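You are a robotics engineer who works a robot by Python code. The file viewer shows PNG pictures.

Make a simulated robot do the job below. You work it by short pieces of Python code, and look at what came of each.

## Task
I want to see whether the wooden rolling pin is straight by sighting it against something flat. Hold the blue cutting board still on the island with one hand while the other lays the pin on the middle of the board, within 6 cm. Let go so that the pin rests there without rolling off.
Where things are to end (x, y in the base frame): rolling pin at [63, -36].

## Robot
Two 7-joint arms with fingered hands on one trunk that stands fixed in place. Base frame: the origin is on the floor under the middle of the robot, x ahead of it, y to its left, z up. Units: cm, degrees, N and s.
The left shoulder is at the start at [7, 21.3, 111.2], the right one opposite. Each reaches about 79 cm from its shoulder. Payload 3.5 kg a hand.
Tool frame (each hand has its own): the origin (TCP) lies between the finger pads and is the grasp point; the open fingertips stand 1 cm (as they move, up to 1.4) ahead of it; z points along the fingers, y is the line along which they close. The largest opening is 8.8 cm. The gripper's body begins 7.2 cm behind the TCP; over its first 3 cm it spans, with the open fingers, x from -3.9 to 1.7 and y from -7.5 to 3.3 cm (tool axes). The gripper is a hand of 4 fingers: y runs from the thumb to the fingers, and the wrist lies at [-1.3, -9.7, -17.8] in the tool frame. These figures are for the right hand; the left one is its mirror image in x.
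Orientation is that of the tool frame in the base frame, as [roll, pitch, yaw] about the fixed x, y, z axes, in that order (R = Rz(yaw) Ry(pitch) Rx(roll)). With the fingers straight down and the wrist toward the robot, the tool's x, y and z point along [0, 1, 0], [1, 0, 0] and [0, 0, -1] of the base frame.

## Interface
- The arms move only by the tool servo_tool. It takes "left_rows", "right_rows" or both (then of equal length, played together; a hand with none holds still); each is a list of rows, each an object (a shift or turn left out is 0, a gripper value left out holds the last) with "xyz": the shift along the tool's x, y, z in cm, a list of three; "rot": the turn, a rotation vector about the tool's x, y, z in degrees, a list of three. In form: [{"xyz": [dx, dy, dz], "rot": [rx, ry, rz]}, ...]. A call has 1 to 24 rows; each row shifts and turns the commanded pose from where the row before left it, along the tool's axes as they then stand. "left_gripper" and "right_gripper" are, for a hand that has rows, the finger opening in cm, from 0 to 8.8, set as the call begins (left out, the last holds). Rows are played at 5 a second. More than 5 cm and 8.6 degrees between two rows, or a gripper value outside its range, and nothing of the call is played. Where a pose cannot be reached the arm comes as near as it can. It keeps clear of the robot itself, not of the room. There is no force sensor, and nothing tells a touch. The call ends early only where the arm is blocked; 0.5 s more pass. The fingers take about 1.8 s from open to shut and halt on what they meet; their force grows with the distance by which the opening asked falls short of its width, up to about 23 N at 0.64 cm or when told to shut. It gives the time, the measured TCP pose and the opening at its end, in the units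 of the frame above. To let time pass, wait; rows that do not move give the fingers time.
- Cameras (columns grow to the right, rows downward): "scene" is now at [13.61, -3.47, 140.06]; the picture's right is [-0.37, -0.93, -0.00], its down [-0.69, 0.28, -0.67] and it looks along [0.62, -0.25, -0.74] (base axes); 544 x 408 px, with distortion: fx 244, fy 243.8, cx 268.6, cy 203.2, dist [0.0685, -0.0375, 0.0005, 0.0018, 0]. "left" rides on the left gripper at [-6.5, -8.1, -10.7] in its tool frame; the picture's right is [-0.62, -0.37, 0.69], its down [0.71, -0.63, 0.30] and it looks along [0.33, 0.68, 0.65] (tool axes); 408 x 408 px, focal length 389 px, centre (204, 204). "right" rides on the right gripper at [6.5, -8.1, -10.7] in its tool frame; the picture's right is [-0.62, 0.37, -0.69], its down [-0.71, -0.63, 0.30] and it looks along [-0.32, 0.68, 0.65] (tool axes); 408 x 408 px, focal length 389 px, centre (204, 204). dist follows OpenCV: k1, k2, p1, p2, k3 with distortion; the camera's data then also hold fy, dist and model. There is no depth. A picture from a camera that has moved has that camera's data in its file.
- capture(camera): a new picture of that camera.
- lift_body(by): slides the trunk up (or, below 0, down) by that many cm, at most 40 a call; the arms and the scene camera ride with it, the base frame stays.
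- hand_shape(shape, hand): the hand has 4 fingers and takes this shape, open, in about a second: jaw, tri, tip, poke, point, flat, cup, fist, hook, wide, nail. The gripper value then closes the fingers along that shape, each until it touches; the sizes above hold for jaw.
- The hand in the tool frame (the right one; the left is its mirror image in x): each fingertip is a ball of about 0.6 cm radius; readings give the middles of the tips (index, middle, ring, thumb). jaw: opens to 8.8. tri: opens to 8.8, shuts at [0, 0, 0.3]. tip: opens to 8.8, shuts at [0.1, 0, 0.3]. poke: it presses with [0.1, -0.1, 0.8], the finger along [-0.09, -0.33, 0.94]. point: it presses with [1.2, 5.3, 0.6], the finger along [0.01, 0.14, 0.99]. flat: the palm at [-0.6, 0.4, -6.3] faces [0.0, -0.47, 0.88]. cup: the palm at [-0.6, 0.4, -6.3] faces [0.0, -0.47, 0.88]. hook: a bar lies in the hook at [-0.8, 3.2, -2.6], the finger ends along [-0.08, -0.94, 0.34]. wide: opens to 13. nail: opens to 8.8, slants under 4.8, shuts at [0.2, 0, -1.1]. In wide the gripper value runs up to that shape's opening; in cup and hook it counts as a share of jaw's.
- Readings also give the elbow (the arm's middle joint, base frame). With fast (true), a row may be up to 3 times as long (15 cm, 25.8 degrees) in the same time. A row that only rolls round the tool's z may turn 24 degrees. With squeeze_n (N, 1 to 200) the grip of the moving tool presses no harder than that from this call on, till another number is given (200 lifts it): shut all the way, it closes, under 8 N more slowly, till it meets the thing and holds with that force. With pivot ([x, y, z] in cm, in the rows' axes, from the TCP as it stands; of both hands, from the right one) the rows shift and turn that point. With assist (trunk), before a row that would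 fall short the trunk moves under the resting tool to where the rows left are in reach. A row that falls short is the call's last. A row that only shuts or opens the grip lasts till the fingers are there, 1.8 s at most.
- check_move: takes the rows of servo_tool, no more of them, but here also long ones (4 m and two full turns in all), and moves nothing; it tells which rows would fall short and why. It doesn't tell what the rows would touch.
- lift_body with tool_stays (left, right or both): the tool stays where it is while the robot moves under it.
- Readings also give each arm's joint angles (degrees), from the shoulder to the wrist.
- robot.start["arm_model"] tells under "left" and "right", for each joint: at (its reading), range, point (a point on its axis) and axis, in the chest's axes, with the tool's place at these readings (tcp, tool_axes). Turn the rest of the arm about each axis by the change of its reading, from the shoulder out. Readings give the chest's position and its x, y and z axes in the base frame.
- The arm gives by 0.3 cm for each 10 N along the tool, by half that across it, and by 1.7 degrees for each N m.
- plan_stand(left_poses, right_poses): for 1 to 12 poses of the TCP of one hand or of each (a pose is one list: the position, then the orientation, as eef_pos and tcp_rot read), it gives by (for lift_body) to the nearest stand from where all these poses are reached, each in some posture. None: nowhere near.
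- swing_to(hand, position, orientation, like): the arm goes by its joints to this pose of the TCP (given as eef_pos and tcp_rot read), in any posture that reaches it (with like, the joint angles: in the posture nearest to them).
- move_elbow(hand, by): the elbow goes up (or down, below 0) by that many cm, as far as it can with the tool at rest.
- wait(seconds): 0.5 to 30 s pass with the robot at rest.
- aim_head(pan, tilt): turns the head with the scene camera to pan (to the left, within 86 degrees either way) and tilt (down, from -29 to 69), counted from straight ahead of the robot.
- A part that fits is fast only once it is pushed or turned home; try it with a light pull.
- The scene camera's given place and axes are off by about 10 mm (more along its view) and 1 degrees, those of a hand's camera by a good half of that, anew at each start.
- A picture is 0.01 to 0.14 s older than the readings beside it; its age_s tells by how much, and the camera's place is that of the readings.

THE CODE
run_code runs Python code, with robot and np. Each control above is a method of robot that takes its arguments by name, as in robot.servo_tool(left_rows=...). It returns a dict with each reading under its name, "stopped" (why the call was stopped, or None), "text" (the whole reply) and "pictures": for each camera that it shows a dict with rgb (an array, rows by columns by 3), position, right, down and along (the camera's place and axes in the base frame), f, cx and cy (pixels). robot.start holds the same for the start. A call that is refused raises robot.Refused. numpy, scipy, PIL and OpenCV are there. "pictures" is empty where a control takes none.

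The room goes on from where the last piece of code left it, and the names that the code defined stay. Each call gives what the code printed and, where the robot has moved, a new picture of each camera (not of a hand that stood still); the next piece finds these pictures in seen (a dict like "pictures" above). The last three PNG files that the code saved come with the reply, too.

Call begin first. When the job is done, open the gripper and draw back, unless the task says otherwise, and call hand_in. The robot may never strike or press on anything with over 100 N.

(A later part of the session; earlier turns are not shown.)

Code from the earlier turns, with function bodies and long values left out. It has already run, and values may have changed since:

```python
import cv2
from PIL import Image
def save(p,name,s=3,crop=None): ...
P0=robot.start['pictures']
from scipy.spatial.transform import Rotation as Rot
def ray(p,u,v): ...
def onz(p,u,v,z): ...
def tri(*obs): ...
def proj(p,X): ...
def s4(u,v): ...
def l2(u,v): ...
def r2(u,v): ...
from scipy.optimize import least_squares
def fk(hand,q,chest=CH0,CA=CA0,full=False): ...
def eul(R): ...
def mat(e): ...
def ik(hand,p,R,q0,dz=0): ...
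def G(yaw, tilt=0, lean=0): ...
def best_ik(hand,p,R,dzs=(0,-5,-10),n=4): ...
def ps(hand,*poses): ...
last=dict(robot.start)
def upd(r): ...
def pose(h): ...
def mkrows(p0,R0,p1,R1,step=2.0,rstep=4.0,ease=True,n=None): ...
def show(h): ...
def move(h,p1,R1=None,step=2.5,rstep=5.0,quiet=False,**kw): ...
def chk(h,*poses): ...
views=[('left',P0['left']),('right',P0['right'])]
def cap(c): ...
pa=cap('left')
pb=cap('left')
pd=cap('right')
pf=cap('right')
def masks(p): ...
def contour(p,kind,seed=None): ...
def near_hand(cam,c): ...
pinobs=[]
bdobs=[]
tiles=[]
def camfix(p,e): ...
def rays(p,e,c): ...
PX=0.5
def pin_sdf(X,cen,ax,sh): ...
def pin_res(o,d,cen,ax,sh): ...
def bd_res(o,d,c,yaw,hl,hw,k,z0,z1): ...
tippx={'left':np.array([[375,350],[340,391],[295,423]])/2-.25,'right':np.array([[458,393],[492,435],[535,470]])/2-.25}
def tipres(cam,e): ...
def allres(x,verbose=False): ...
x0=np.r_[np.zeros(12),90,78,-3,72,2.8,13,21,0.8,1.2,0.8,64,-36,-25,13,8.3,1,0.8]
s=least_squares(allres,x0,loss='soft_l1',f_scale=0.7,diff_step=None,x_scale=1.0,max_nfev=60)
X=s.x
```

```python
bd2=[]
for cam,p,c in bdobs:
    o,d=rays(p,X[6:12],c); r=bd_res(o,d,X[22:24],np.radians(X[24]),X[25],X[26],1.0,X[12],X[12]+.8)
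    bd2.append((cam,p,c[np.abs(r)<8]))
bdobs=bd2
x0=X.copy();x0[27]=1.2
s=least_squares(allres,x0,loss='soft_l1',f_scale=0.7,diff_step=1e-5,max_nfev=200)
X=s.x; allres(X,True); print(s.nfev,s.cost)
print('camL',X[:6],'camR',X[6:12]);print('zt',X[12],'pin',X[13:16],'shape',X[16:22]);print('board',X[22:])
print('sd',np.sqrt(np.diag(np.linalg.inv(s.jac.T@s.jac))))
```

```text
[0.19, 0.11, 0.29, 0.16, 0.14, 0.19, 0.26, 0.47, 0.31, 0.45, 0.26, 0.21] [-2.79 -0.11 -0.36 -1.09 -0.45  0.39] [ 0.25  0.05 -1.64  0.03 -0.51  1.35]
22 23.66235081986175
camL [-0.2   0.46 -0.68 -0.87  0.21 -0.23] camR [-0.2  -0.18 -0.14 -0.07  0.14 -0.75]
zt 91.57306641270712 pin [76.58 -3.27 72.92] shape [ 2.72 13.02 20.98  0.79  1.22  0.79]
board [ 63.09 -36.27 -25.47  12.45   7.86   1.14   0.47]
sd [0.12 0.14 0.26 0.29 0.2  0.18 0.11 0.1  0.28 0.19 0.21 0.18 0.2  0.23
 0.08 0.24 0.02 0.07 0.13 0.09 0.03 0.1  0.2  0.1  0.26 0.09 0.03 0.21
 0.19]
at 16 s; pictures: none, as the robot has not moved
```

```python
EC={'left':X[:6].copy(),'right':X[6:12].copy()}; ZT=X[12]; SH=X[16:22].copy(); BD=X[22:].copy()
def onz2(cam,p,u,v,z):
    o,d=rays(p,EC[cam],np.array([[u,v]],float)); return o+d[0]*(z-o[2])/d[0,2]
ea=onz2('left',pb,160/2,765/2,ZT); eb=onz2('left',pb,812/2,425/2,ZT); ec=onz2('left',pa,812/2,762/2,ZT)
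print(ea,eb,ec,onz(*s4(1232,783),ZT),onz2('right',pd,2,812/2,ZT),onz2('right',pf,250,378,ZT))
ed=(ea-eb)[:2]/np.linalg.norm((ea-eb)[:2]); en=np.array([ed[1],-ed[0]])
bu=np.array([np.cos(np.radians(BD[2])),np.sin(np.radians(BD[2])),0]); bv=np.array([-bu[1],bu[0],0]); BC=np.array([BD[0],BD[1],ZT])
def bdist(P):
    x=abs((P-BC)@bu)-BD[3];y=abs((P-BC)@bv)-BD[4]; return np.hypot(max(x,0),max(y,0))
def q1(hand,p,R,dz=-3,q0=None):
    q,e=ik(hand,np.array(p,float),R,np.array([115,0,0,50,0,-20,0.]) if q0 is None else q0,dz); return q.round(0),round(e,2)
for tilt in (16,18,20,22,25):
    R=G(-17.1,tilt); print('Lpick',tilt,[q1('left',np.array([76.6,-3.3,94.3])-0.5*R[:,2],R,dz) for dz in (0,-3)])
for c,hy in (((66,-7),-10),((66,-7),0),((68,-7),0),((67,-8),-17),((65,-9),-25),((67,-6),10)):
    C=np.array([*c,94.3]); ax=G(hy)[:,0]
    print(c,hy,'edge',round((C-eb)[:2]@en,1),'board',round(min(bdist(C-ax*t) for t in np.linspace(0,21,22)),1))
    for tl in (10,15): print('   L',tl,q1('left',C,G(hy,tl)))
    for tl,ln in ((10,0),(10,-5),(15,-5),(10,-10)): print('   R',tl,ln,q1('right',C,G(hy,tl,ln)))
for tl,ln in ((0,0),(0,-3),(0,-5),(0,-10),(5,-5),(-5,-5)): print('place',tl,ln,q1('right',[63,-36.2,95],G(64.5,tl,ln),-3,np.array([115,30,0,40,-40,-50,-50.])),ps('right',([63,-36.2,95],G(64.5,tl,ln))))
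```

```text
[95.1  39.29 91.57] [61.05  4.99 91.57] [58.91  2.97 91.57] [ 30.76 -23.62  91.57] [ 44.61 -37.01  91.57] [ 63.87 -55.76  91.57]
Lpick 16 [(array([ 94., -19.,  -1.,  11.,   0., -29.,   3.]), np.float64(0.29)), (array([ 97., -19.,  -0.,  11.,   0., -32.,   3.]), np.float64(0.27))]
Lpick 18 [(array([ 97., -19.,   1.,  19.,   1., -23.,   2.]), np.float64(0.0)), (array([101., -19.,   2.,  20.,   1., -25.,   2.]), np.float64(0.0))]
Lpick 20 [(array([101., -19.,   3.,  28.,   1., -16.,   1.]), np.float64(0.0)), (array([105., -19.,   4.,  29.,   1., -19.,   2.]), np.float64(0.0))]
Lpick 22 [(array([103., -19.,   4.,  33.,   1., -11.,   1.]), np.float64(0.0)), (array([107., -18.,   5.,  34.,   1., -13.,   2.]), np.float64(0.0))]
Lpick 25 [(array([106., -18.,   5.,  38.,   2.,  -4.,   1.]), np.float64(0.0)), (array([109., -18.,   5.,  40.,   1.,  -7.,   1.]), np.float64(0.0))]
(66, -7) -10 edge 12.0 board 0.0
   L 10 (array([125., -21.,  26.,  62.,  23., -13.,   2.]), np.float64(0.0))
   L 15 (array([127., -21.,  26.,  68.,  22.,  -4.,   5.]), np.float64(0.0))
   R 10 0 (array([134., -18.,  12.,  79.,  20., -10.,  21.]), np.float64(0.0))
   R 10 -5 (array([132., -21.,  11.,  76.,  23., -14.,  20.]), np.float64(0.0))
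   R 15 -5 (array([133., -21.,  13.,  80.,  27.,  -6.,  21.]), np.float64(0.0))
   R 10 -10 (array([130., -21.,  15.,  71.,  33., -16.,  13.]), np.float64(0.0))
(66, -7) 0 edge 12.0 board 0.9
   L 10 (array([119., -21.,  38.,  53.,  44., -11.,  -4.]), np.float64(0.0))
   L 15 (array([122., -21.,  37.,  60.,  42.,  -3.,   2.]), np.float64(0.0))
   R 10 0 (array([134., -14.,  11.,  82.,  11.,  -6.,  12.]), np.float64(0.0))
   R 10 -5 (array([134., -18.,  10.,  80.,  15.,  -8.,  12.]), np.float64(0.0))
   R 15 -5 (array([135., -18.,  11.,  84.,  17.,  -0.,  14.]), np.float64(0.0))
   R 10 -10 (array([134., -21.,   9.,  78.,  18., -11.,  12.]), np.float64(0.0))
(68, -7) 0 edge 13.4 board 1.7
   L 10 (array([109., -21.,  52.,  34.,  54.,  -5., -24.]), np.float64(0.01))
   L 15 (array([116., -21.,  39.,  49.,  44.,  -4.,  -7.]), np.float64(0.0))
   R 10 0 (array([131., -14.,   9.,  75.,  11.,  -9.,  11.]), np.float64(0.0))
   R 10 -5 (array([130., -18.,   8.,  73.,  14., -11.,  11.]), np.float64(0.0))
   R 15 -5 (array([132., -18.,   9.,  78.,  16.,  -3.,  13.]), np.float64(0.0))
   R 10 -10 (array([130., -21.,   7.,  71.,  17., -14.,  10.]), np.float64(0.0))
(67, -8) -17 edge 13.4 board 0.0
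   L 10 (array([123., -21.,  21.,  58.,  14., -15.,  -1.]), np.float64(0.0))
   L 15 (array([125., -21.,  21.,  64.,  13.,  -6.,   1.]), np.float64(0.0))
   R 10 0 (array([131., -19.,  11.,  74.,  25., -14.,  25.]), np.float64(0.0))
   R 10 -5 (array([129., -21.,  12.,  69.,  31., -18.,  20.]), np.float64(0.0))
   R 15 -5 (array([129., -21.,  15.,  73.,  35., -11.,  21.]), np.float64(0.0))
   R 10 -10 (array([125., -21.,  17.,  62.,  42., -20.,  11.]), np.float64(0.0))
(65, -9) -25 edge 12.7 board 0.0
   L 10 (array([127., -21.,  18.,  65.,   3., -13.,  -1.]), np.float64(0.0))
   L 15 (array([129., -21.,  18.,  70.,   3.,  -4.,   0.]), np.float64(0.0))
   R 10 0 (array([133., -21.,  12.,  77.,  31., -16.,  31.]), np.float64(0.0))
   R 10 -5 (array([130., -21.,  16.,  71.,  40., -19.,  24.]), np.float64(0.0))
   R 15 -5 (array([129., -21.,  19.,  74.,  45., -12.,  25.]), np.float64(0.0))
   R 10 -10 (array([125., -21.,  21.,  63.,  52., -21.,  14.]), np.float64(0.0))
(67, -6) 10 edge 12.0 board 4.0
   L 10 (array([ 99., -21.,  95.,  20.,  66.,  34., -48.]), np.float64(0.01))
   L 15 (array([109., -21.,  59.,  39.,  63.,   9., -17.]), np.float64(0.0))
   R 10 0 (array([132., -11.,   9.,  78.,   3.,  -6.,   3.]), np.float64(0.0))
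   R 10 -5 (array([133., -15.,   8.,  78.,   6.,  -7.,   3.]), np.float64(0.0))
   R 15 -5 (array([134., -15.,   9.,  82.,   7.,   2.,   4.]), np.float64(0.0))
   R 10 -10 (array([133., -19.,   7.,  77.,   9.,  -8.,   4.]), np.float64(0.0))
place 0 0 (array([104.,  32.,  27.,  22., -21., -81., -69.]), np.float64(0.0)) by: None
place 0 -3 (array([108.,  34.,  20.,  29., -31., -74., -62.]), np.float64(0.0)) by: None
place 0 -5 (array([111.,  34.,  14.,  33., -37., -69., -59.]), np.float64(0.0)) by: None
place 0 -10 (array([116.,  32.,   1.,  41., -46., -57., -55.]), np.float64(0.0)) by: 0.0
place 5 -5 (array([109.,  36.,  19.,  33., -37., -69., -60.]), np.float64(0.0)) by: None
place -5 -5 (array([112.,  31.,  10.,  32., -36., -70., -58.]), np.float64(0.0)) by: None
at 16 s; pictures: scene
```

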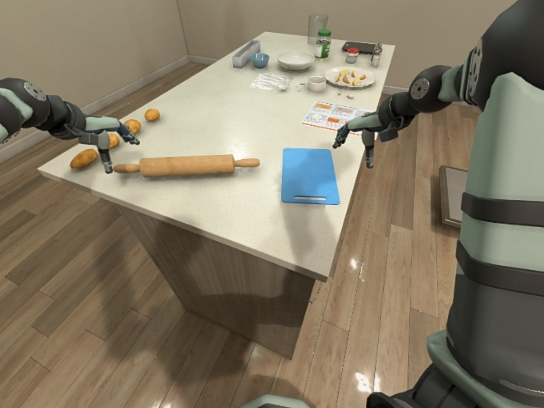

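```python
PIN=np.array([X[13],X[14],ZT+SH[0]]); PY=X[15]
Rg=G(PY-90,21)
r=move('right',[48,-30,110],G(35,0))
r=move('left',PIN-Rg[:,2]*10,Rg)
Z=[{'xyz':[0,0,0],'rot':[0,0,0]}]
for w in (5.4,6.2,7.2):
    r=upd(robot.servo_tool(left_rows=Z*4,left_gripper=w)); print(w,r['left_gripper_width'],r['left_fingertips'])
pg=cap('left'); ph=cap('right')
def pinpts(cen,ax,sh=None):
    r,Lb,Lt,h0,h1,h2=SH; n1=np.cross(ax,[0,0,1.]);n1/=np.linalg.norm(n1);n2=np.cross(ax,n1);th=np.linspace(0,2*np.pi,40)
    return [cen+ax*a+rr*(np.cos(th)[:,None]*n1+np.sin(th)[:,None]*n2) for a,rr in ((-Lt,h2),(-Lb,r),(0,r),(Lb,r),(Lt,h2))]
def pj(cam,p,Xs):
    o,A=camfix(p,EC[cam]); c=(np.atleast_2d(Xs)-o)@A; c=c[c[:,2]>1]
    return np.c_[c[:,0]/c[:,2]*p['f']+204-PX,c[:,1]/c[:,2]*p['f']+204-PX]
def overlay(cam,p,curves,name,s=2):
    im=cv2.resize(p['rgb'],None,fx=s,fy=s,interpolation=cv2.INTER_CUBIC)
    for cu in curves:
        q=(pj(cam,p,cu)+.5)*s-.5
        if len(q)>1: cv2.polylines(im,[np.clip(q,-5000,5000).round().astype(np.int32)],False,(255,0,0),1)
    Image.fromarray(im).save(name)
def axv(y): return np.array([np.cos(np.radians(y)),np.sin(np.radians(y)),0])
overlay('left',pg,pinpts(PIN,axv(PY)),'l.png'); overlay('right',ph,pinpts(PIN,axv(PY)),'r.png')
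```

```text
right [ 48.06 -30.   110.21] [-179.8    0.   125.3] w 8.76 q [157.  -1. -46.  99. -66. -29. -25.] elb [20.18, -23.16, 137.51] chest [0.36, -0.13, 111.25] t 17.9
  err [0.06 0.   0.21] [ 0.2 -0.  -0.3]
left [ 73.22  -2.23 103.59] [159.1  -0.1  72.8] w 8.76 q [122.  -7.  33.  54.  18.  -7. -20.] elb [32.94, 15.98, 124.48] chest [0.37, -0.17, 111.25] t 20.2
  err [ 0.07 -0.01 -0.04] [0.1  0.05 0.14]
5.4 5.48 [[-0.49, 3.21, 0.45], [0.99, 3.31, 0.31], [2.31, 3.43, -0.01], [0.08, -3.3, 0.34]]
6.2 6.43 [[-0.46, 3.61, 0.33], [0.97, 3.68, 0.28], [2.28, 3.7, -0.02], [-0.08, -3.83, 0.28]]
7.2 7.38 [[-0.49, 4.08, 0.41], [0.89, 4.24, 0.32], [2.32, 4.21, -0.02], [0.03, -4.37, 0.32]]
at 24 s; pictures: scene, right, left, l.png, r.png
```

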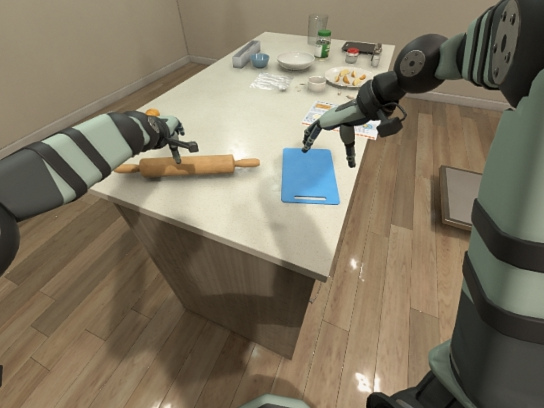

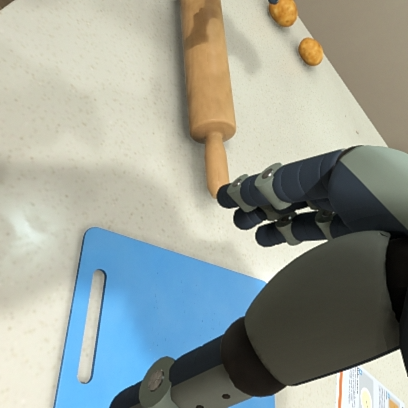

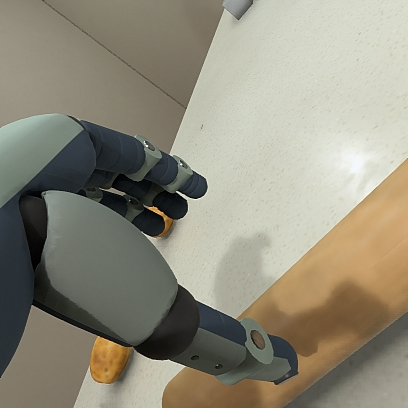

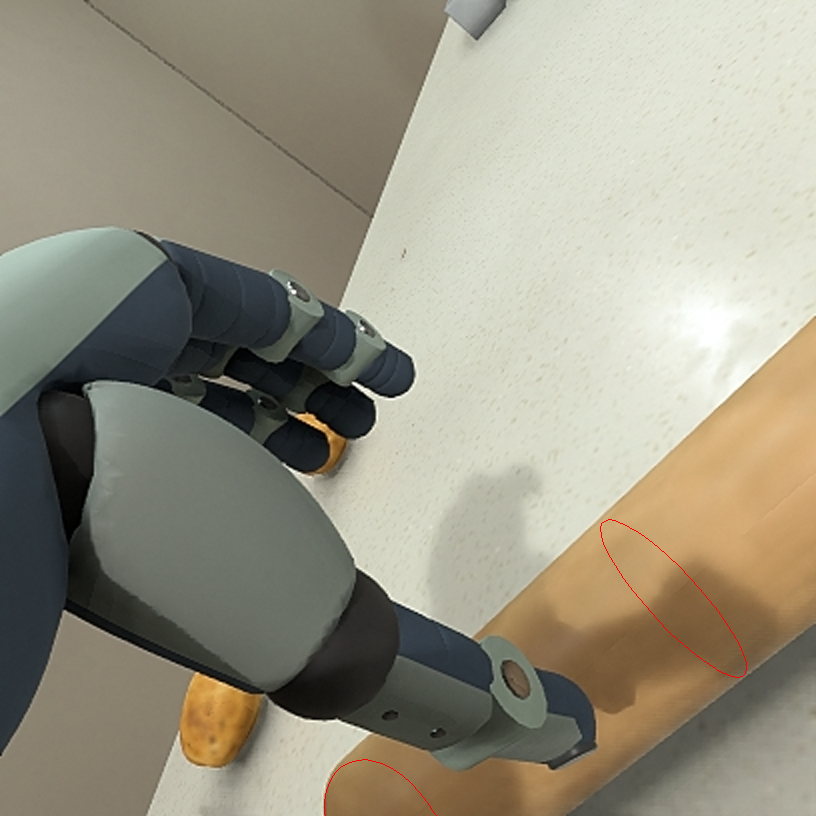

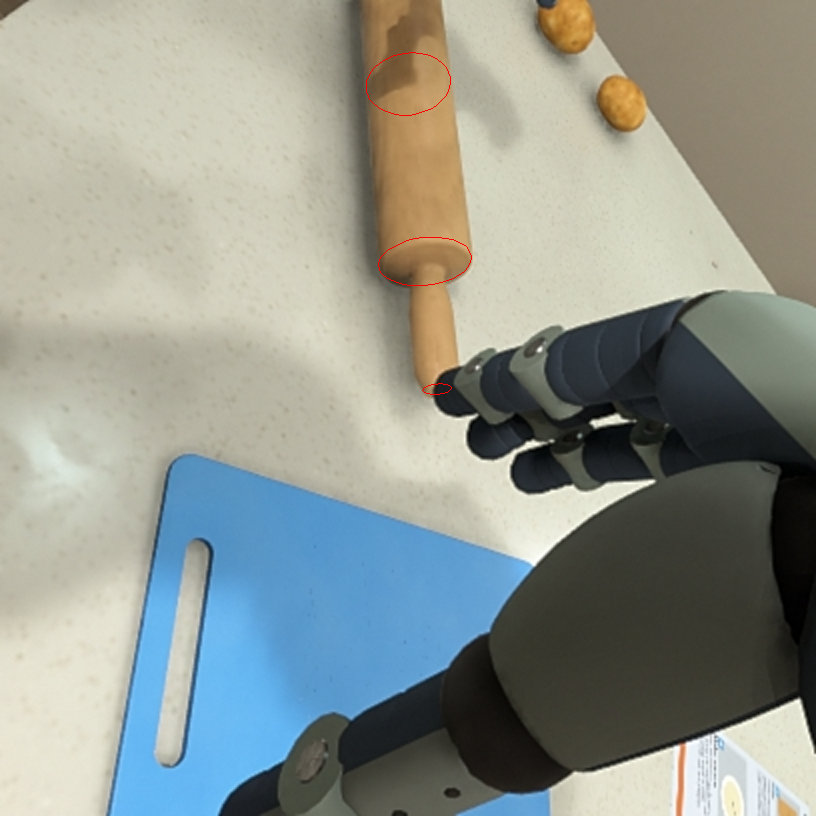

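```python
r=upd(robot.servo_tool(left_rows=Z*3,left_gripper=6.9)); print(r['left_gripper_width'],r['left_fingertips'])
Pg=PIN-0.2*Rg[:,0]-0.1*Rg[:,2]
r=move('left',Pg-Rg[:,2]*3,Rg,step=1.5)
def tips(h):
    p,R=pose(h); return np.array(last[h+'_fingertips'])@R.T+p
print(tips('left'))
pg=cap('left')
def fitpin(obs,cen0,yaw0,free3=False,pitch0=0):
    def f(x):
        cen=np.array([x[0],x[1],x[3] if free3 else cen0[2]]); ax=axv(x[2])
        if free3: ax=ax*np.cos(np.radians(x[4]))+np.array([0,0,np.sin(np.radians(x[4]))])
        out=[]
        for cam,p,c in obs:
            o,d=rays(p,EC[cam],c); out.append(pin_res(o,d,cen,ax,SH))
        out.append(0.3*(x-x0))
        return np.concatenate(out)
    x0=np.r_[cen0[:2],yaw0,cen0[2],pitch0] if free3 else np.r_[cen0[:2],yaw0]
    s=least_squares(f,x0,loss='soft_l1',f_scale=3,diff_step=1e-5)
    s=least_squares(f,s.x,loss='cauchy',f_scale=1,diff_step=1e-5)
    return s.x,np.median(np.abs(s.fun))
overlay('left',pg,pinpts(PIN,axv(PY)),'l.png')
```

```text
7.06 [[-0.52, 3.9, 0.49], [0.89, 4.04, 0.3], [2.31, 4.07, 0.09], [0.05, -4.11, 0.38]]
left [75.62 -3.3  97.23] [159.1   0.4  73.3] w 7.09 q [109. -12.  30.  41.  16.  -8. -21.] elb [34.95, 13.86, 118.19] chest [0.38, -0.18, 111.25] t 27.3
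  err [ 0.16 -0.16  0.05] [ 0.1  -0.24 -0.5 ]
[[79.13 -4.89 98.17]
 [79.6  -3.56 98.38]
 [79.96 -2.18 98.58]
 [72.08 -2.2  95.41]]
at 27 s; pictures: scene, left, l.png
```

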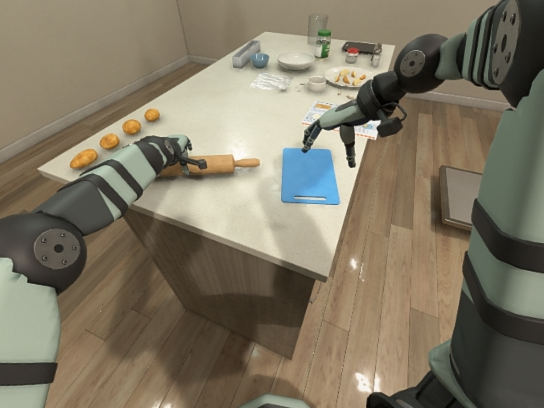

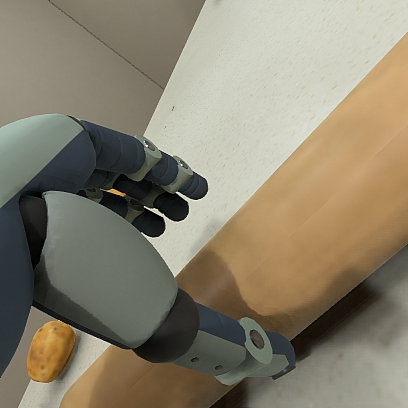

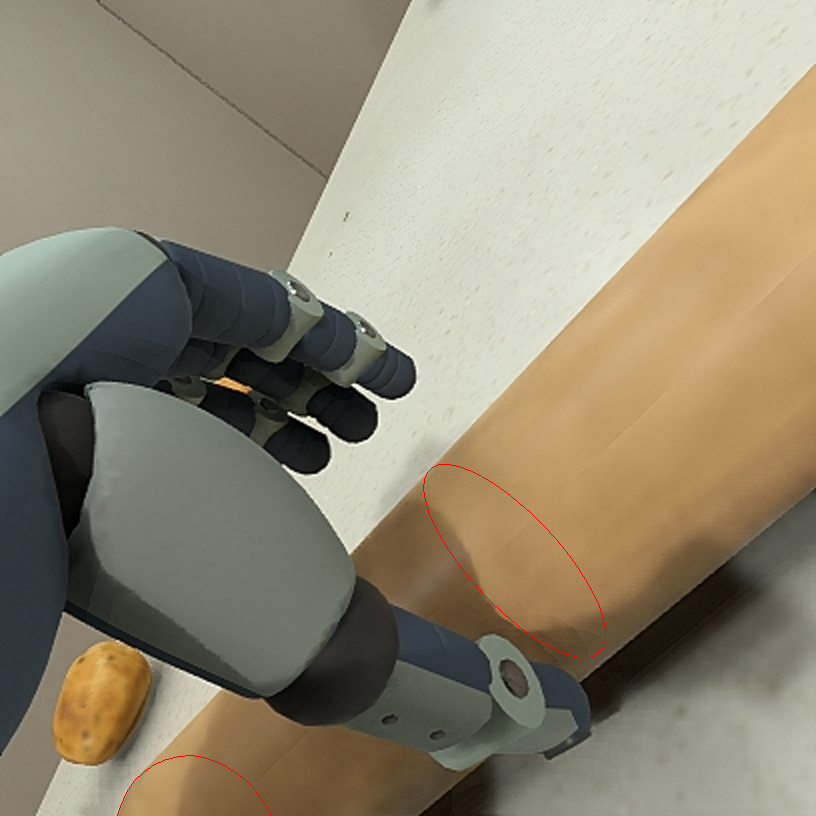

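```python
r=move('left',Pg,Rg,step=0.7)
print(tips('left'))
pg=cap('left'); ph=cap('right')
overlay('left',pg,pinpts(PIN,axv(PY)),'l.png'); overlay('right',ph,pinpts(PIN,axv(PY)),'r.png')
```

```text
left [76.42 -3.31 94.39] [158.7  -0.2  72.9] w 7.09 q [103. -13.  28.  34.  14.  -8. -22.] elb [35.4, 12.95, 115.14] chest [0.38, -0.18, 111.25] t 29.7
  err [-0.07  0.14  0.01] [-0.3   0.18  0.09]
[[79.91 -4.93 95.35]
 [80.38 -3.6  95.58]
 [80.75 -2.23 95.79]
 [72.91 -2.17 92.54]]
at 30 s; pictures: scene, left, l.png, r.png
```

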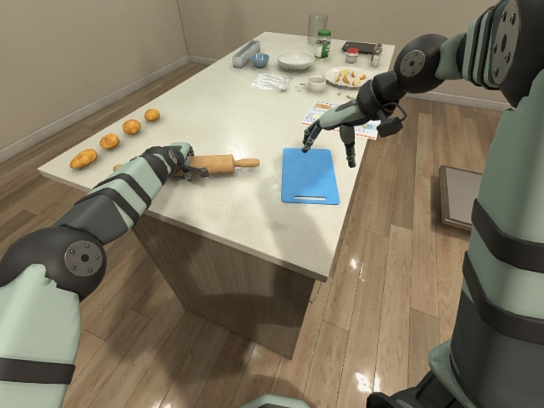

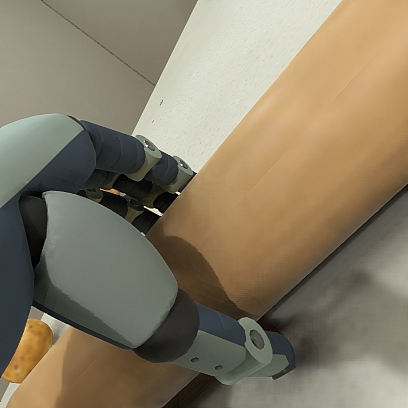

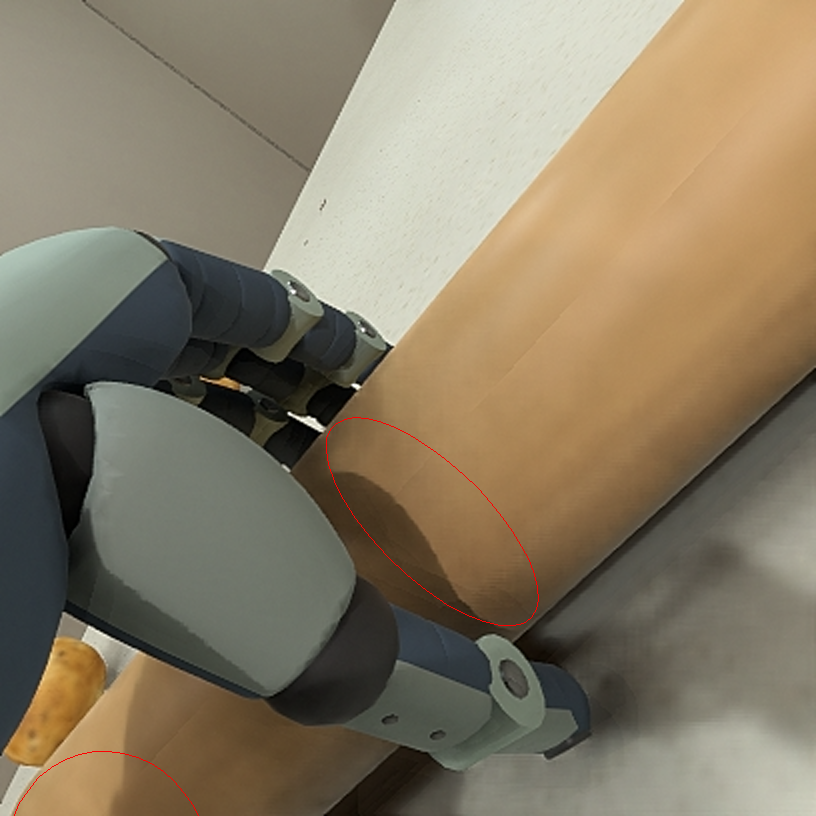

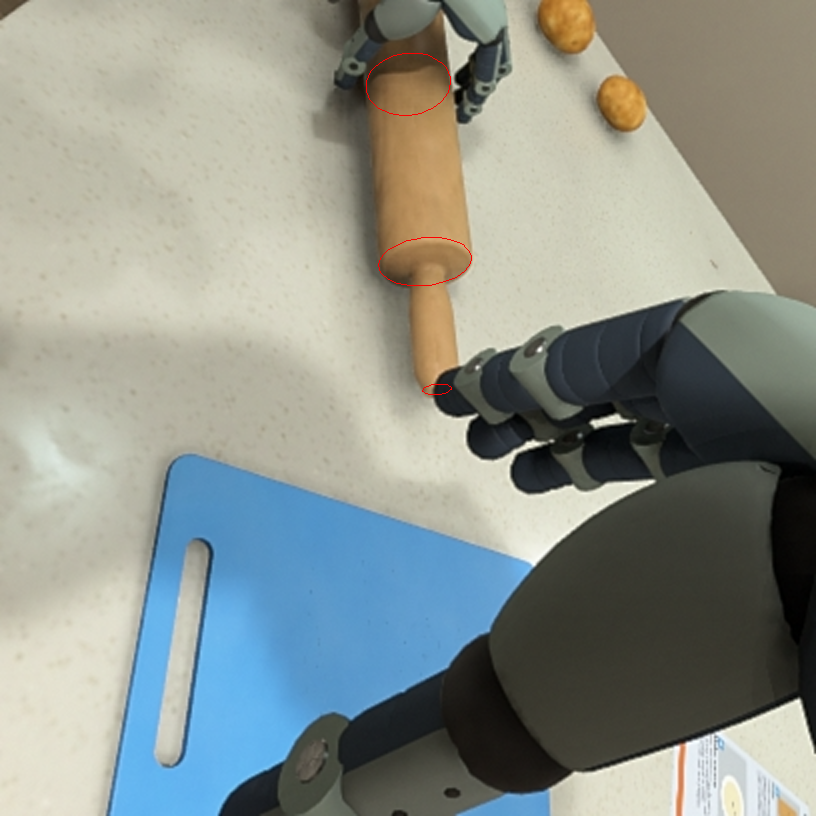

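```python
r=upd(robot.servo_tool(left_rows=Z*3,left_gripper=5.8)); print(r['left_gripper_width'],r['left_fingertips'])
r=upd(robot.servo_tool(left_rows=Z*5,left_gripper=0)); print(r['left_gripper_width'],r['left_fingertips']); show('left')
ph=cap('right'); overlay('right',ph,pinpts(PIN,axv(PY)),'r0.png')
Pgrasp,Rgrasp=pose('left')
r=move('left',Pgrasp+[0,0,1.5],Rgrasp,step=0.5); print(r['left_fingertips'])
pg=cap('left'); ph=cap('right')
def wobs(cam,p,seed):
    c=contour(p,'wood',seed); return (cam,p,c[~near_hand(cam,c)])
print(fitpin([wobs('left',pg,(300,170)),wobs('right',ph,(210,90))],PIN+[0,0,1.5],PY,True))
overlay('right',ph,pinpts(PIN+[0,0,1.5],axv(PY)),'r.png')
```

```text
6.09 [[-0.49, 3.5, 0.43], [0.97, 3.58, 0.35], [2.26, 3.48, 0.01], [-0.01, -3.57, 0.26]]
4.48 [[-0.53, 3.15, 0.36], [1.05, 3.29, 0.31], [2.3, 3.33, 0.05], [-0.01, -2.87, 0.28]]
left [76.4  -3.34 94.35] [158.8  -0.1  72.7] w 4.48 q [103. -13.  28.  34.  14.  -8. -22.] elb [35.14, 13.25, 114.71] chest [0.39, -0.19, 111.25] t 33.0
left [76.41 -3.22 95.82] [158.9  -0.1  72.8] w 4.38 q [105. -13.  28.  35.  15.  -9. -22.] elb [34.78, 13.59, 116.23] chest [0.54, -0.16, 111.24] t 34.3
  err [ 0.01  0.12 -0.03] [ 0.1   0.04 -0.09]
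[[-0.53, 3.15, 0.36], [1.0, 3.26, 0.34], [2.34, 3.17, 0.07], [-0.12, -3.03, 0.27]]
(array([76.16, -3.47, 74.71, 95.82, -0.43]), np.float64(0.3192261923253156))
at 34 s; pictures: scene, left, r0.png, r.png
```

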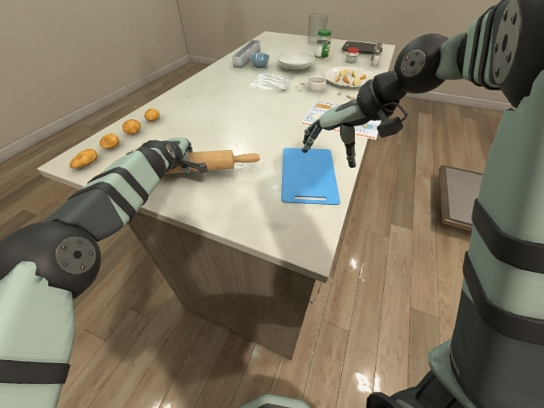

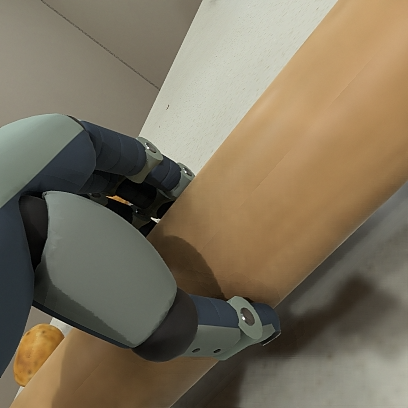

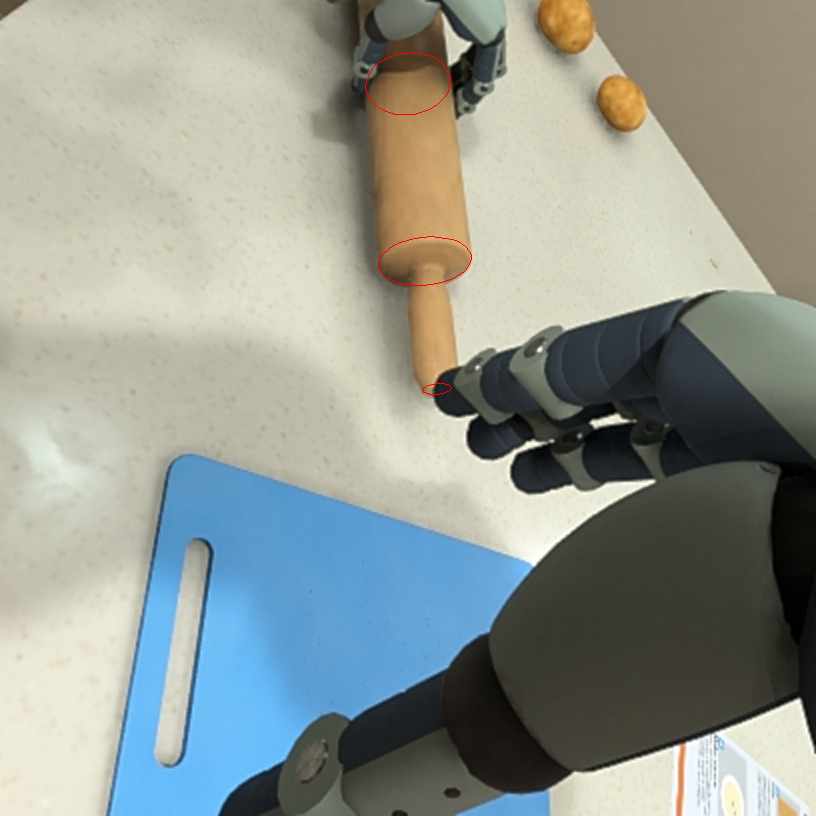

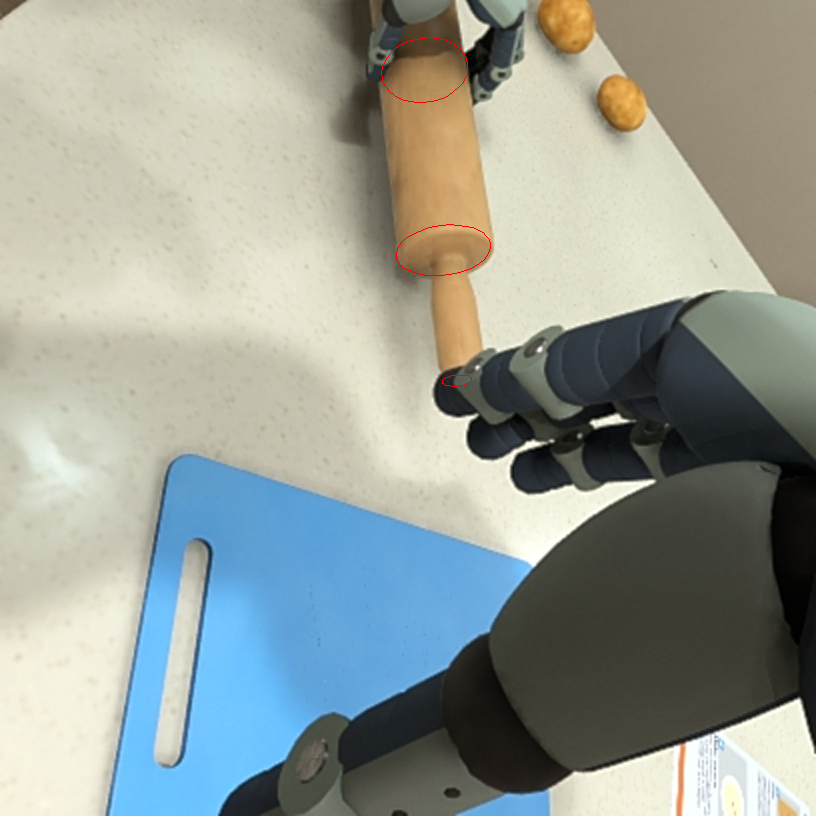

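```python
p,R=pose('left'); pin_in=R.T@(np.array([76.16,-3.47,95.82])-p); ax_in=R.T@(axv(74.7)+[0,0,-0.0075]); print(pin_in,ax_in)
R2=G(-5,15); C2=np.array([68.8,-5.3,ZT+SH[0]])
P2=C2-R2@pin_in
chk('left',(P2+[0,0,2],R2),(P2,R2))
r=move('left',P2+[0,0,1.8],R2,step=1.0,rstep=1.5); print(r['left_fingertips'])
pg=cap('left'); ph=cap('right')
p,R=pose('left'); cen=p+R@pin_in; ax=R@ax_in; print(cen,ax)
overlay('right',ph,pinpts(cen,ax),'r.png')
```

```text
[-0.31 -0.15 -0.06] [ 1.   -0.03 -0.  ]
every row is in reach
left fingertips at the last pose, as now bent (base frame): [[72.0, -5.9, 94.8], [72.2, -4.4, 94.8], [72.2, -3.1, 95.1], [66.1, -5.0, 93.2]]
left [68.76 -5.   96.01] [164.5  -0.1  84.8] w 4.36 q [118. -15.  38.  59.  36.  -0.  -8.] elb [32.73, 12.22, 122.19] chest [0.4, -0.09, 110.85] t 37.8
  err [-0.23  0.   -0.06] [-0.5   0.04  0.22]
[[-0.53, 3.15, 0.36], [1.0, 3.26, 0.34], [2.31, 3.22, 0.16], [0.01, -2.9, 0.26]]
[68.57 -5.3  96.03] [ 0.06  1.   -0.  ]
at 38 s; pictures: scene, left, r.png
```

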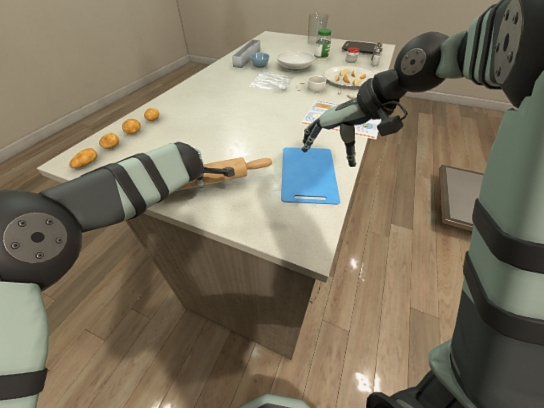

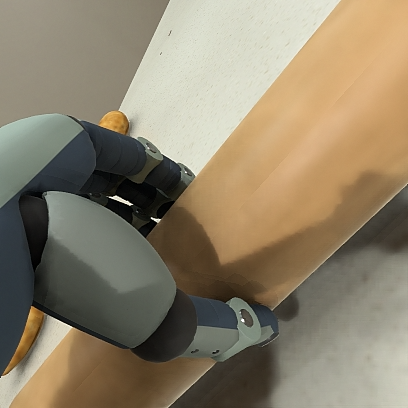

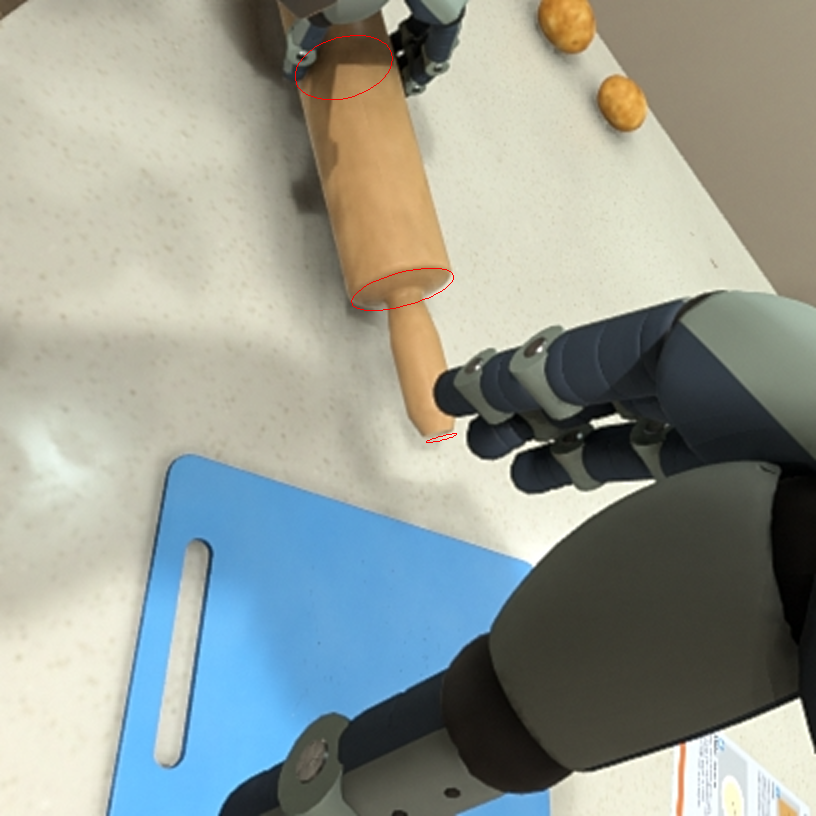

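```python
p,R=pose('left')
r=move('left',[p[0],p[1],94.6],R,step=0.4); print(r['left_fingertips'])
p,R=pose('left')
r=move('left',[p[0],p[1],94.22],R,step=0.15); print(r['left_fingertips'])
ph0=cap('right')
for w in (5.0,5.5,6.1):
    r=upd(robot.servo_tool(left_rows=Z*4,left_gripper=w)); print(w,r['left_gripper_width'],r['left_fingertips'],r['left_eef_pos'])
ph=cap('right'); a=fitpin([wobs('right',ph,(190,100))],C2,87); 
upd(robot.wait(seconds=2)); ph=cap('right'); b=fitpin([wobs('right',ph,(190,100))],C2,87)
print(fitpin([wobs('right',ph0,(190,100))],C2,87),a,b)
overlay('right',ph,pinpts(np.r_[b[0][:2],C2[2]],axv(b[0][2])),'r.png')
```

```text
left [68.92 -5.03 94.6 ] [164.8  -0.2  84.8] w 4.42 q [117. -15.  38.  59.  36.   1.  -8.] elb [32.96, 12.04, 121.47] chest [0.41, -0.1, 110.85] t 39.2
  err [ 0.16 -0.03  0.  ] [0.3  0.1  0.03]
[[-0.47, 3.21, 0.49], [0.9, 3.28, 0.35], [2.31, 3.24, -0.01], [0.11, -2.97, 0.27]]
left [68.91 -5.06 94.38] [164.6  -0.1  84.8] w 4.42 q [116. -15.  37.  59.  35.   1.  -8.] elb [33.08, 12.05, 121.46] chest [0.37, -0.11, 110.86] t 40.3
  err [-0.01 -0.03  0.16] [-0.2  -0.1  -0.03]
[[-0.47, 3.21, 0.49], [0.9, 3.28, 0.35], [2.31, 3.24, -0.01], [-0.06, -2.92, 0.3]]
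5.0 5.14 [[-0.47, 3.24, 0.34], [0.97, 3.25, 0.36], [2.28, 3.19, 0.0], [-0.04, -3.16, 0.33]] [68.92, -4.93, 94.21]
5.5 5.49 [[-0.52, 3.25, 0.36], [0.9, 3.43, 0.3], [2.33, 3.41, 0.02], [-0.03, -3.46, 0.28]] [68.86, -5.17, 94.32]
6.1 6.07 [[-0.51, 3.68, 0.23], [0.86, 3.53, 0.25], [2.29, 3.72, -0.01], [0.07, -3.72, 0.34]] [68.87, -5.16, 94.32]
(array([68.98, -5.01, 85.04]), np.float64(0.32889651198484954)) (array([68.76, -5.01, 85.01]), np.float64(0.3678128754826642)) (array([68.73, -5.01, 85.14]), np.float64(0.3492686716836525))
at 47 s; pictures: scene, left, r.png
```

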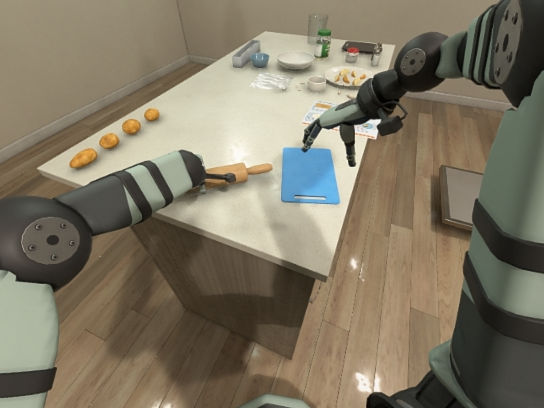

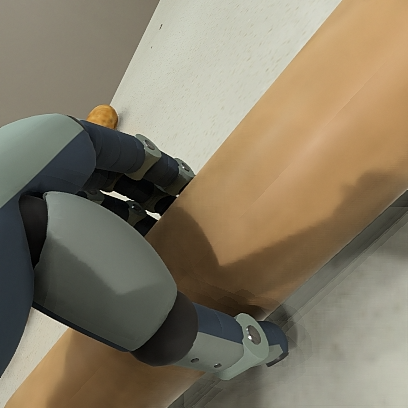

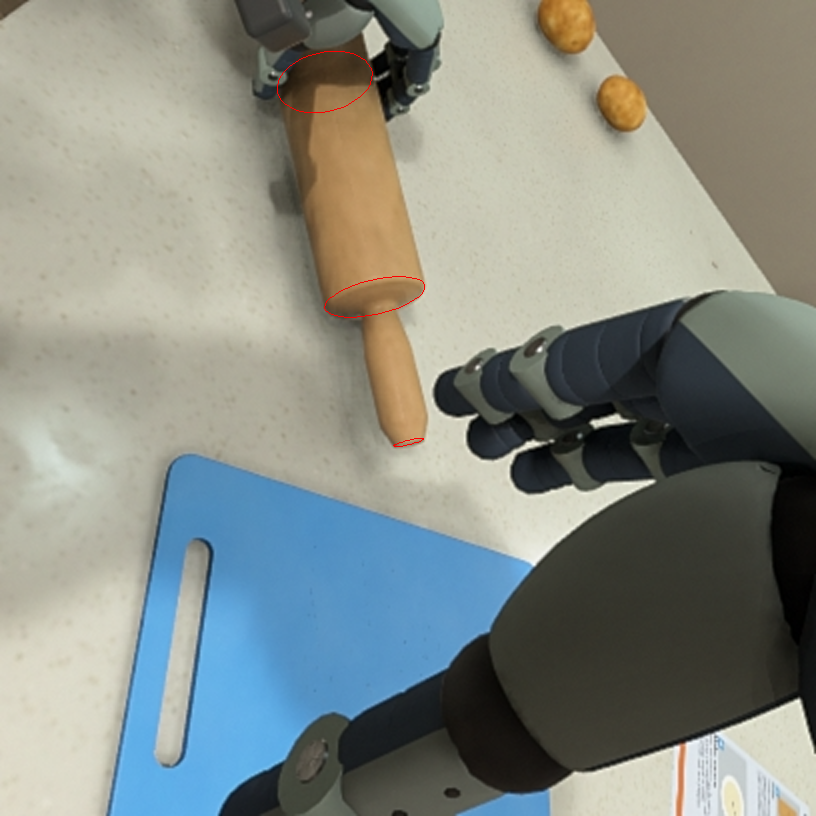

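```python
r=upd(robot.servo_tool(left_rows=Z*4,left_gripper=7.3)); print(r['left_gripper_width'])
res=[]
for i in range(3):
    ph=cap('right'); b=fitpin([wobs('right',ph,(190,100))],C2,85); res.append(b[0]); print(last['time'],b); upd(robot.wait(seconds=2))
if np.linalg.norm(res[0][:2]-res[-1][:2])<0.15:
    p,R=pose('left')
    r=move('left',p-R[:,2]*8,R,step=1.0)
    ph=cap('right'); b=fitpin([wobs('right',ph,(190,100))],C2,85); print(b)
```

```text
7.26
48.4 (array([68.75, -5.  , 85.04]), np.float64(0.3500525792543904))
50.4 (array([68.75, -5.  , 85.05]), np.float64(0.3599839127885148))
52.4 (array([68.77, -4.99, 84.99]), np.float64(0.3545296431577058))
left [ 66.69  -4.96 102.05] [164.7  -0.2  84.9] w 7.26 q [128. -13.  41.  65.  39.  -4.  -7.] elb [30.86, 12.87, 126.71] chest [0.41, -0.24, 111.06] t 57.7
  err [-0.08  0.04  0.01] [ 0.    0.03 -0.1 ]
(array([68.77, -4.99, 84.98]), np.float64(0.2704526823269344))
at 58 s; pictures: scene, left
```

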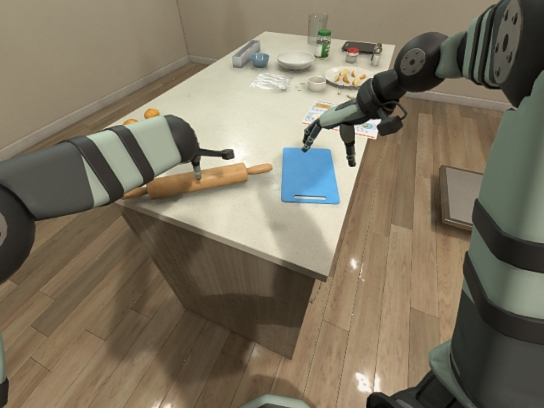

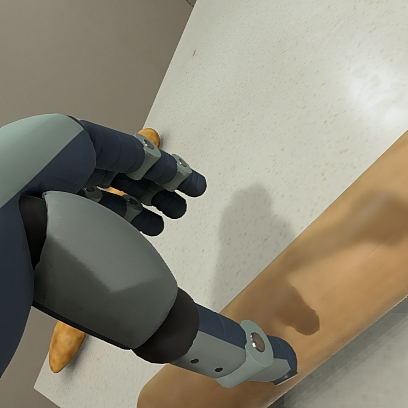

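```python
PIN2=np.array([b[0][0],b[0][1],ZT+SH[0]]); PY2=b[0][2]
r=move('left',[56,24,112],G(-35,0))
pl=cap('left'); overlay('left',pl,pinpts(PIN2,axv(PY2)),'l.png')
def uv(P): P=np.atleast_2d(P)-BC; return np.c_[P@bu,P@bv,P[:,2]]
def xyz(u,v,z=0): return BC+u*bu+v*bv+np.array([0,0,z])
for px in ((72,432),(100,430),(120,635),(143,628)): print('slot',uv(onz2('right',pd,px[0]/2,px[1]/2,ZT+0.6)))
H=xyz(-9.5,6.0,1.5); print(H)
for yaw in (-45,-60,-75,-90):
  for tilt in (15,25,35):
    for lean in (0,-15,-25):
        R=G(yaw,tilt,lean); q,e=q1('left',H,R,0,np.array([110,-15,30,50,0,-10,-10.]))
        if e<0.1: print(yaw,tilt,lean,q,'cam',uv(H+R@[-6.5,-8.1,-10.7])[0],'wrist',uv(H+R@[1.3,-9.7,-17.8])[0])
```

```text
left [ 56.06  24.02 111.86] [-179.9    0.4   55.2] w 7.26 q [155.  32.  24.  86.  24. -42. -56.] elb [20.19, 35.73, 133.23] chest [0.26, 0.03, 111.11] t 62.5
  err [ 0.06  0.02 -0.14] [ 0.1 -0.4 -0.2]
slot [[-11.23   4.25   0.6 ]]
slot [[-10.04   4.19   0.6 ]]
slot [[-11.25  -4.15   0.6 ]]
slot [[-10.26  -4.18   0.6 ]]
[ 57.09 -26.76  93.07]
-45 15 -15 [103. -21.  54.  46.  13. -13. -37.] cam [-20.98   6.35  11.01] wrist [-20.48  16.12  15.27]
-45 15 -25 [100. -21.  44.  40.  -3. -21. -23.] cam [-20.37   8.4   11.42] wrist [-19.22  18.68  14.04]
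-45 25 0 [107. -21.  53.  61.  15.  12. -40.] cam [-22.85   3.84   7.77] wrist [-24.44  12.68  13.53]
-45 25 -15 [108. -21.  38.  57.  -7.   1. -24.] cam [-22.38   6.84   8.97] wrist [-22.54  16.85  12.68]
-45 25 -25 [102. -20.  34.  49. -18.  -6. -19.] cam [-21.83   8.92   9.36] wrist [-21.08  19.34  11.52]
-45 35 0 [108. -21.  45.  67.   3.  26. -36.] cam [-23.71   4.14   5.62] wrist [-26.18  13.29  10.52]
-45 35 -15 [107. -21.  32.  62. -18.  15. -25.] cam [-23.42   7.21   6.7 ] wrist [-24.14  17.41   9.74]
-45 35 -25 [100. -18.  32.  53. -27.   5. -25.] cam [-22.94   9.31   7.05] wrist [-22.5   19.84   8.7 ]
-60 25 0 [108. -21.  41.  55.  -5.  -2. -41.] cam [-22.96   7.37   7.77] wrist [-22.2   16.32  13.53]
-60 25 -15 [ 98. -21.  36.  39. -20. -20. -31.] cam [-21.72  10.15   8.97] wrist [-19.29  19.85  12.68]
-60 35 0 [107. -21.  32.  60. -18.  11. -38.] cam [-23.71   7.88   5.62] wrist [-23.72  17.36  10.52]
-60 35 -15 [ 97. -19.  30.  43. -31.  -7. -31.] cam [-22.63  10.78   6.7 ] wrist [-20.69  20.81   9.74]
-60 35 -25 [ 83. -20.  49.  23. -26. -32. -40.] cam [-21.62  12.68   7.05] wrist [-18.48  22.74   8.7 ]
-75 25 0 [ 98. -21.  40.  38. -16. -23. -50.] cam [-22.14  10.81   7.77] wrist [-19.1   19.25  13.53]
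-75 35 0 [ 97. -21.  27.  40. -34. -10. -40.] cam [-22.74  11.5    5.62] wrist [-20.3   20.65  10.52]
at 63 s; pictures: scene, left, l.png
```

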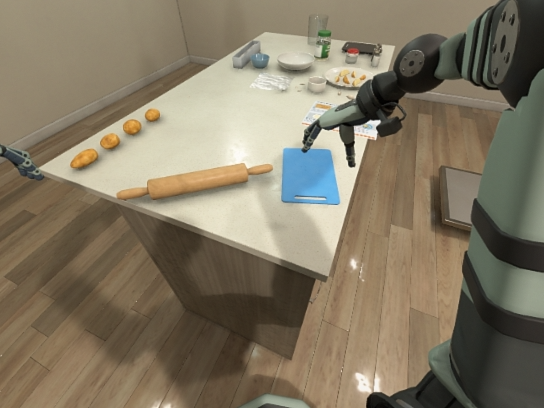

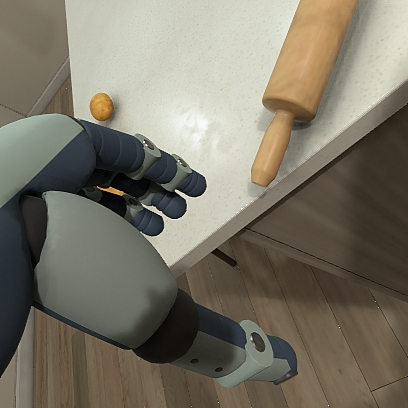

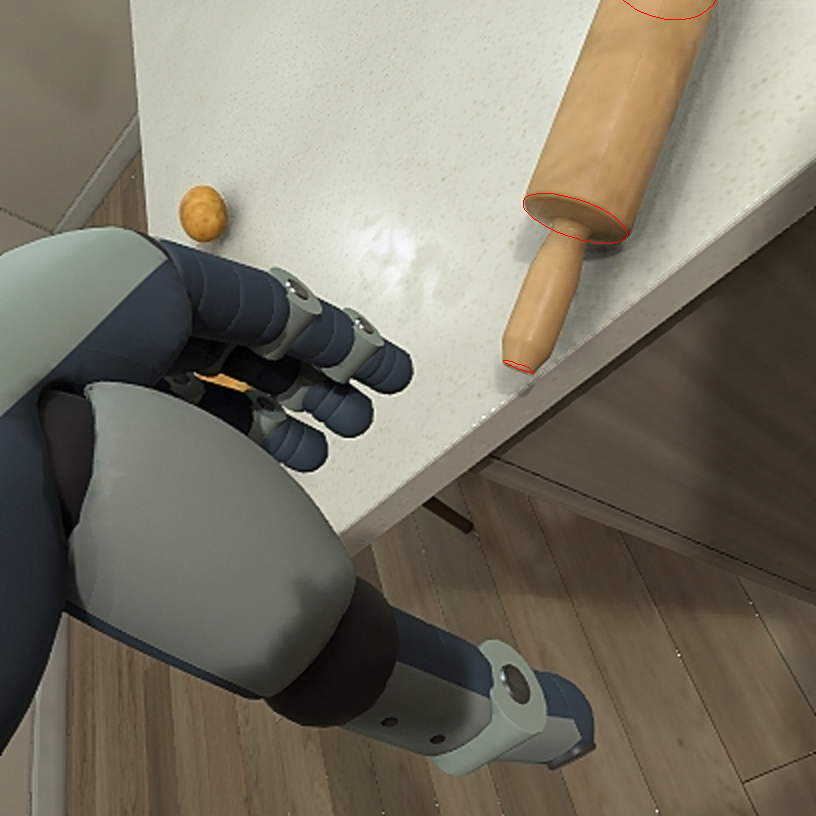

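```python
r=move('right',[52,-44,112],G(50,0))
RH=G(-55,25,-12)
chk('left',([52,0,110],G(-50,20,-5)),(H+[0,0,10],RH),(H,RH))
print(ps('left',(H,RH)), q1('left',H,RH,0,np.array([110,-15,30,50,0,-10,-10.])))
for ln in (-5,-8):
    Rp=G(64.5,0,ln)
    chk('right',([63.1,-36.3,100],Rp),([63.1,-36.3,94.9],Rp))
    Rq=G(PY2-90,10,ln)
    chk('right',([62,-15,110],Rq),(PIN2-Rq[:,2]*10,Rq),(PIN2,Rq))
```

```text
right [ 51.94 -44.22 112.03] [179.7   0.  140. ] w 8.76 q [142.  42.  -9.  44. -64. -76. -24.] elb [22.38, -41.56, 126.22] chest [0.42, -0.07, 111.12] t 64.8
  err [-0.06 -0.22  0.03] [-0.3 -0.   0. ]
every row is in reach
left fingertips at the last pose, as now bent (base frame): [[58.8, -30.1, 94.6], [59.9, -29.4, 94.3], [61.2, -28.6, 94.4], [54.8, -23.5, 90.9]]
by: 0.0 (array([105., -21.,  36.,  50., -14.,  -8., -29.]), np.float64(0.0))
every row is in reach
right fingertips at the last pose, as now bent (base frame): [[64.9, -31.6, 94.5], [66.2, -32.1, 94.5], [67.4, -32.7, 94.9], [61.0, -40.8, 94.6]]
every row is in reach
right fingertips at the last pose, as now bent (base frame): [[73.8, -4.9, 94.7], [73.7, -6.3, 94.8], [73.5, -7.7, 95.2], [64.0, -4.5, 93.2]]
every row is in reach
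right fingertips at the last pose, as now bent (base frame): [[64.8, -31.6, 94.5], [66.1, -32.1, 94.6], [67.4, -32.7, 95.1], [61.0, -40.8, 94.7]]
every row is in reach
right fingertips at the last pose, as now bent (base frame): [[73.8, -4.9, 94.7], [73.7, -6.3, 94.8], [73.5, -7.7, 95.3], [64.0, -4.5, 93.2]]
at 65 s; pictures: scene, right
```

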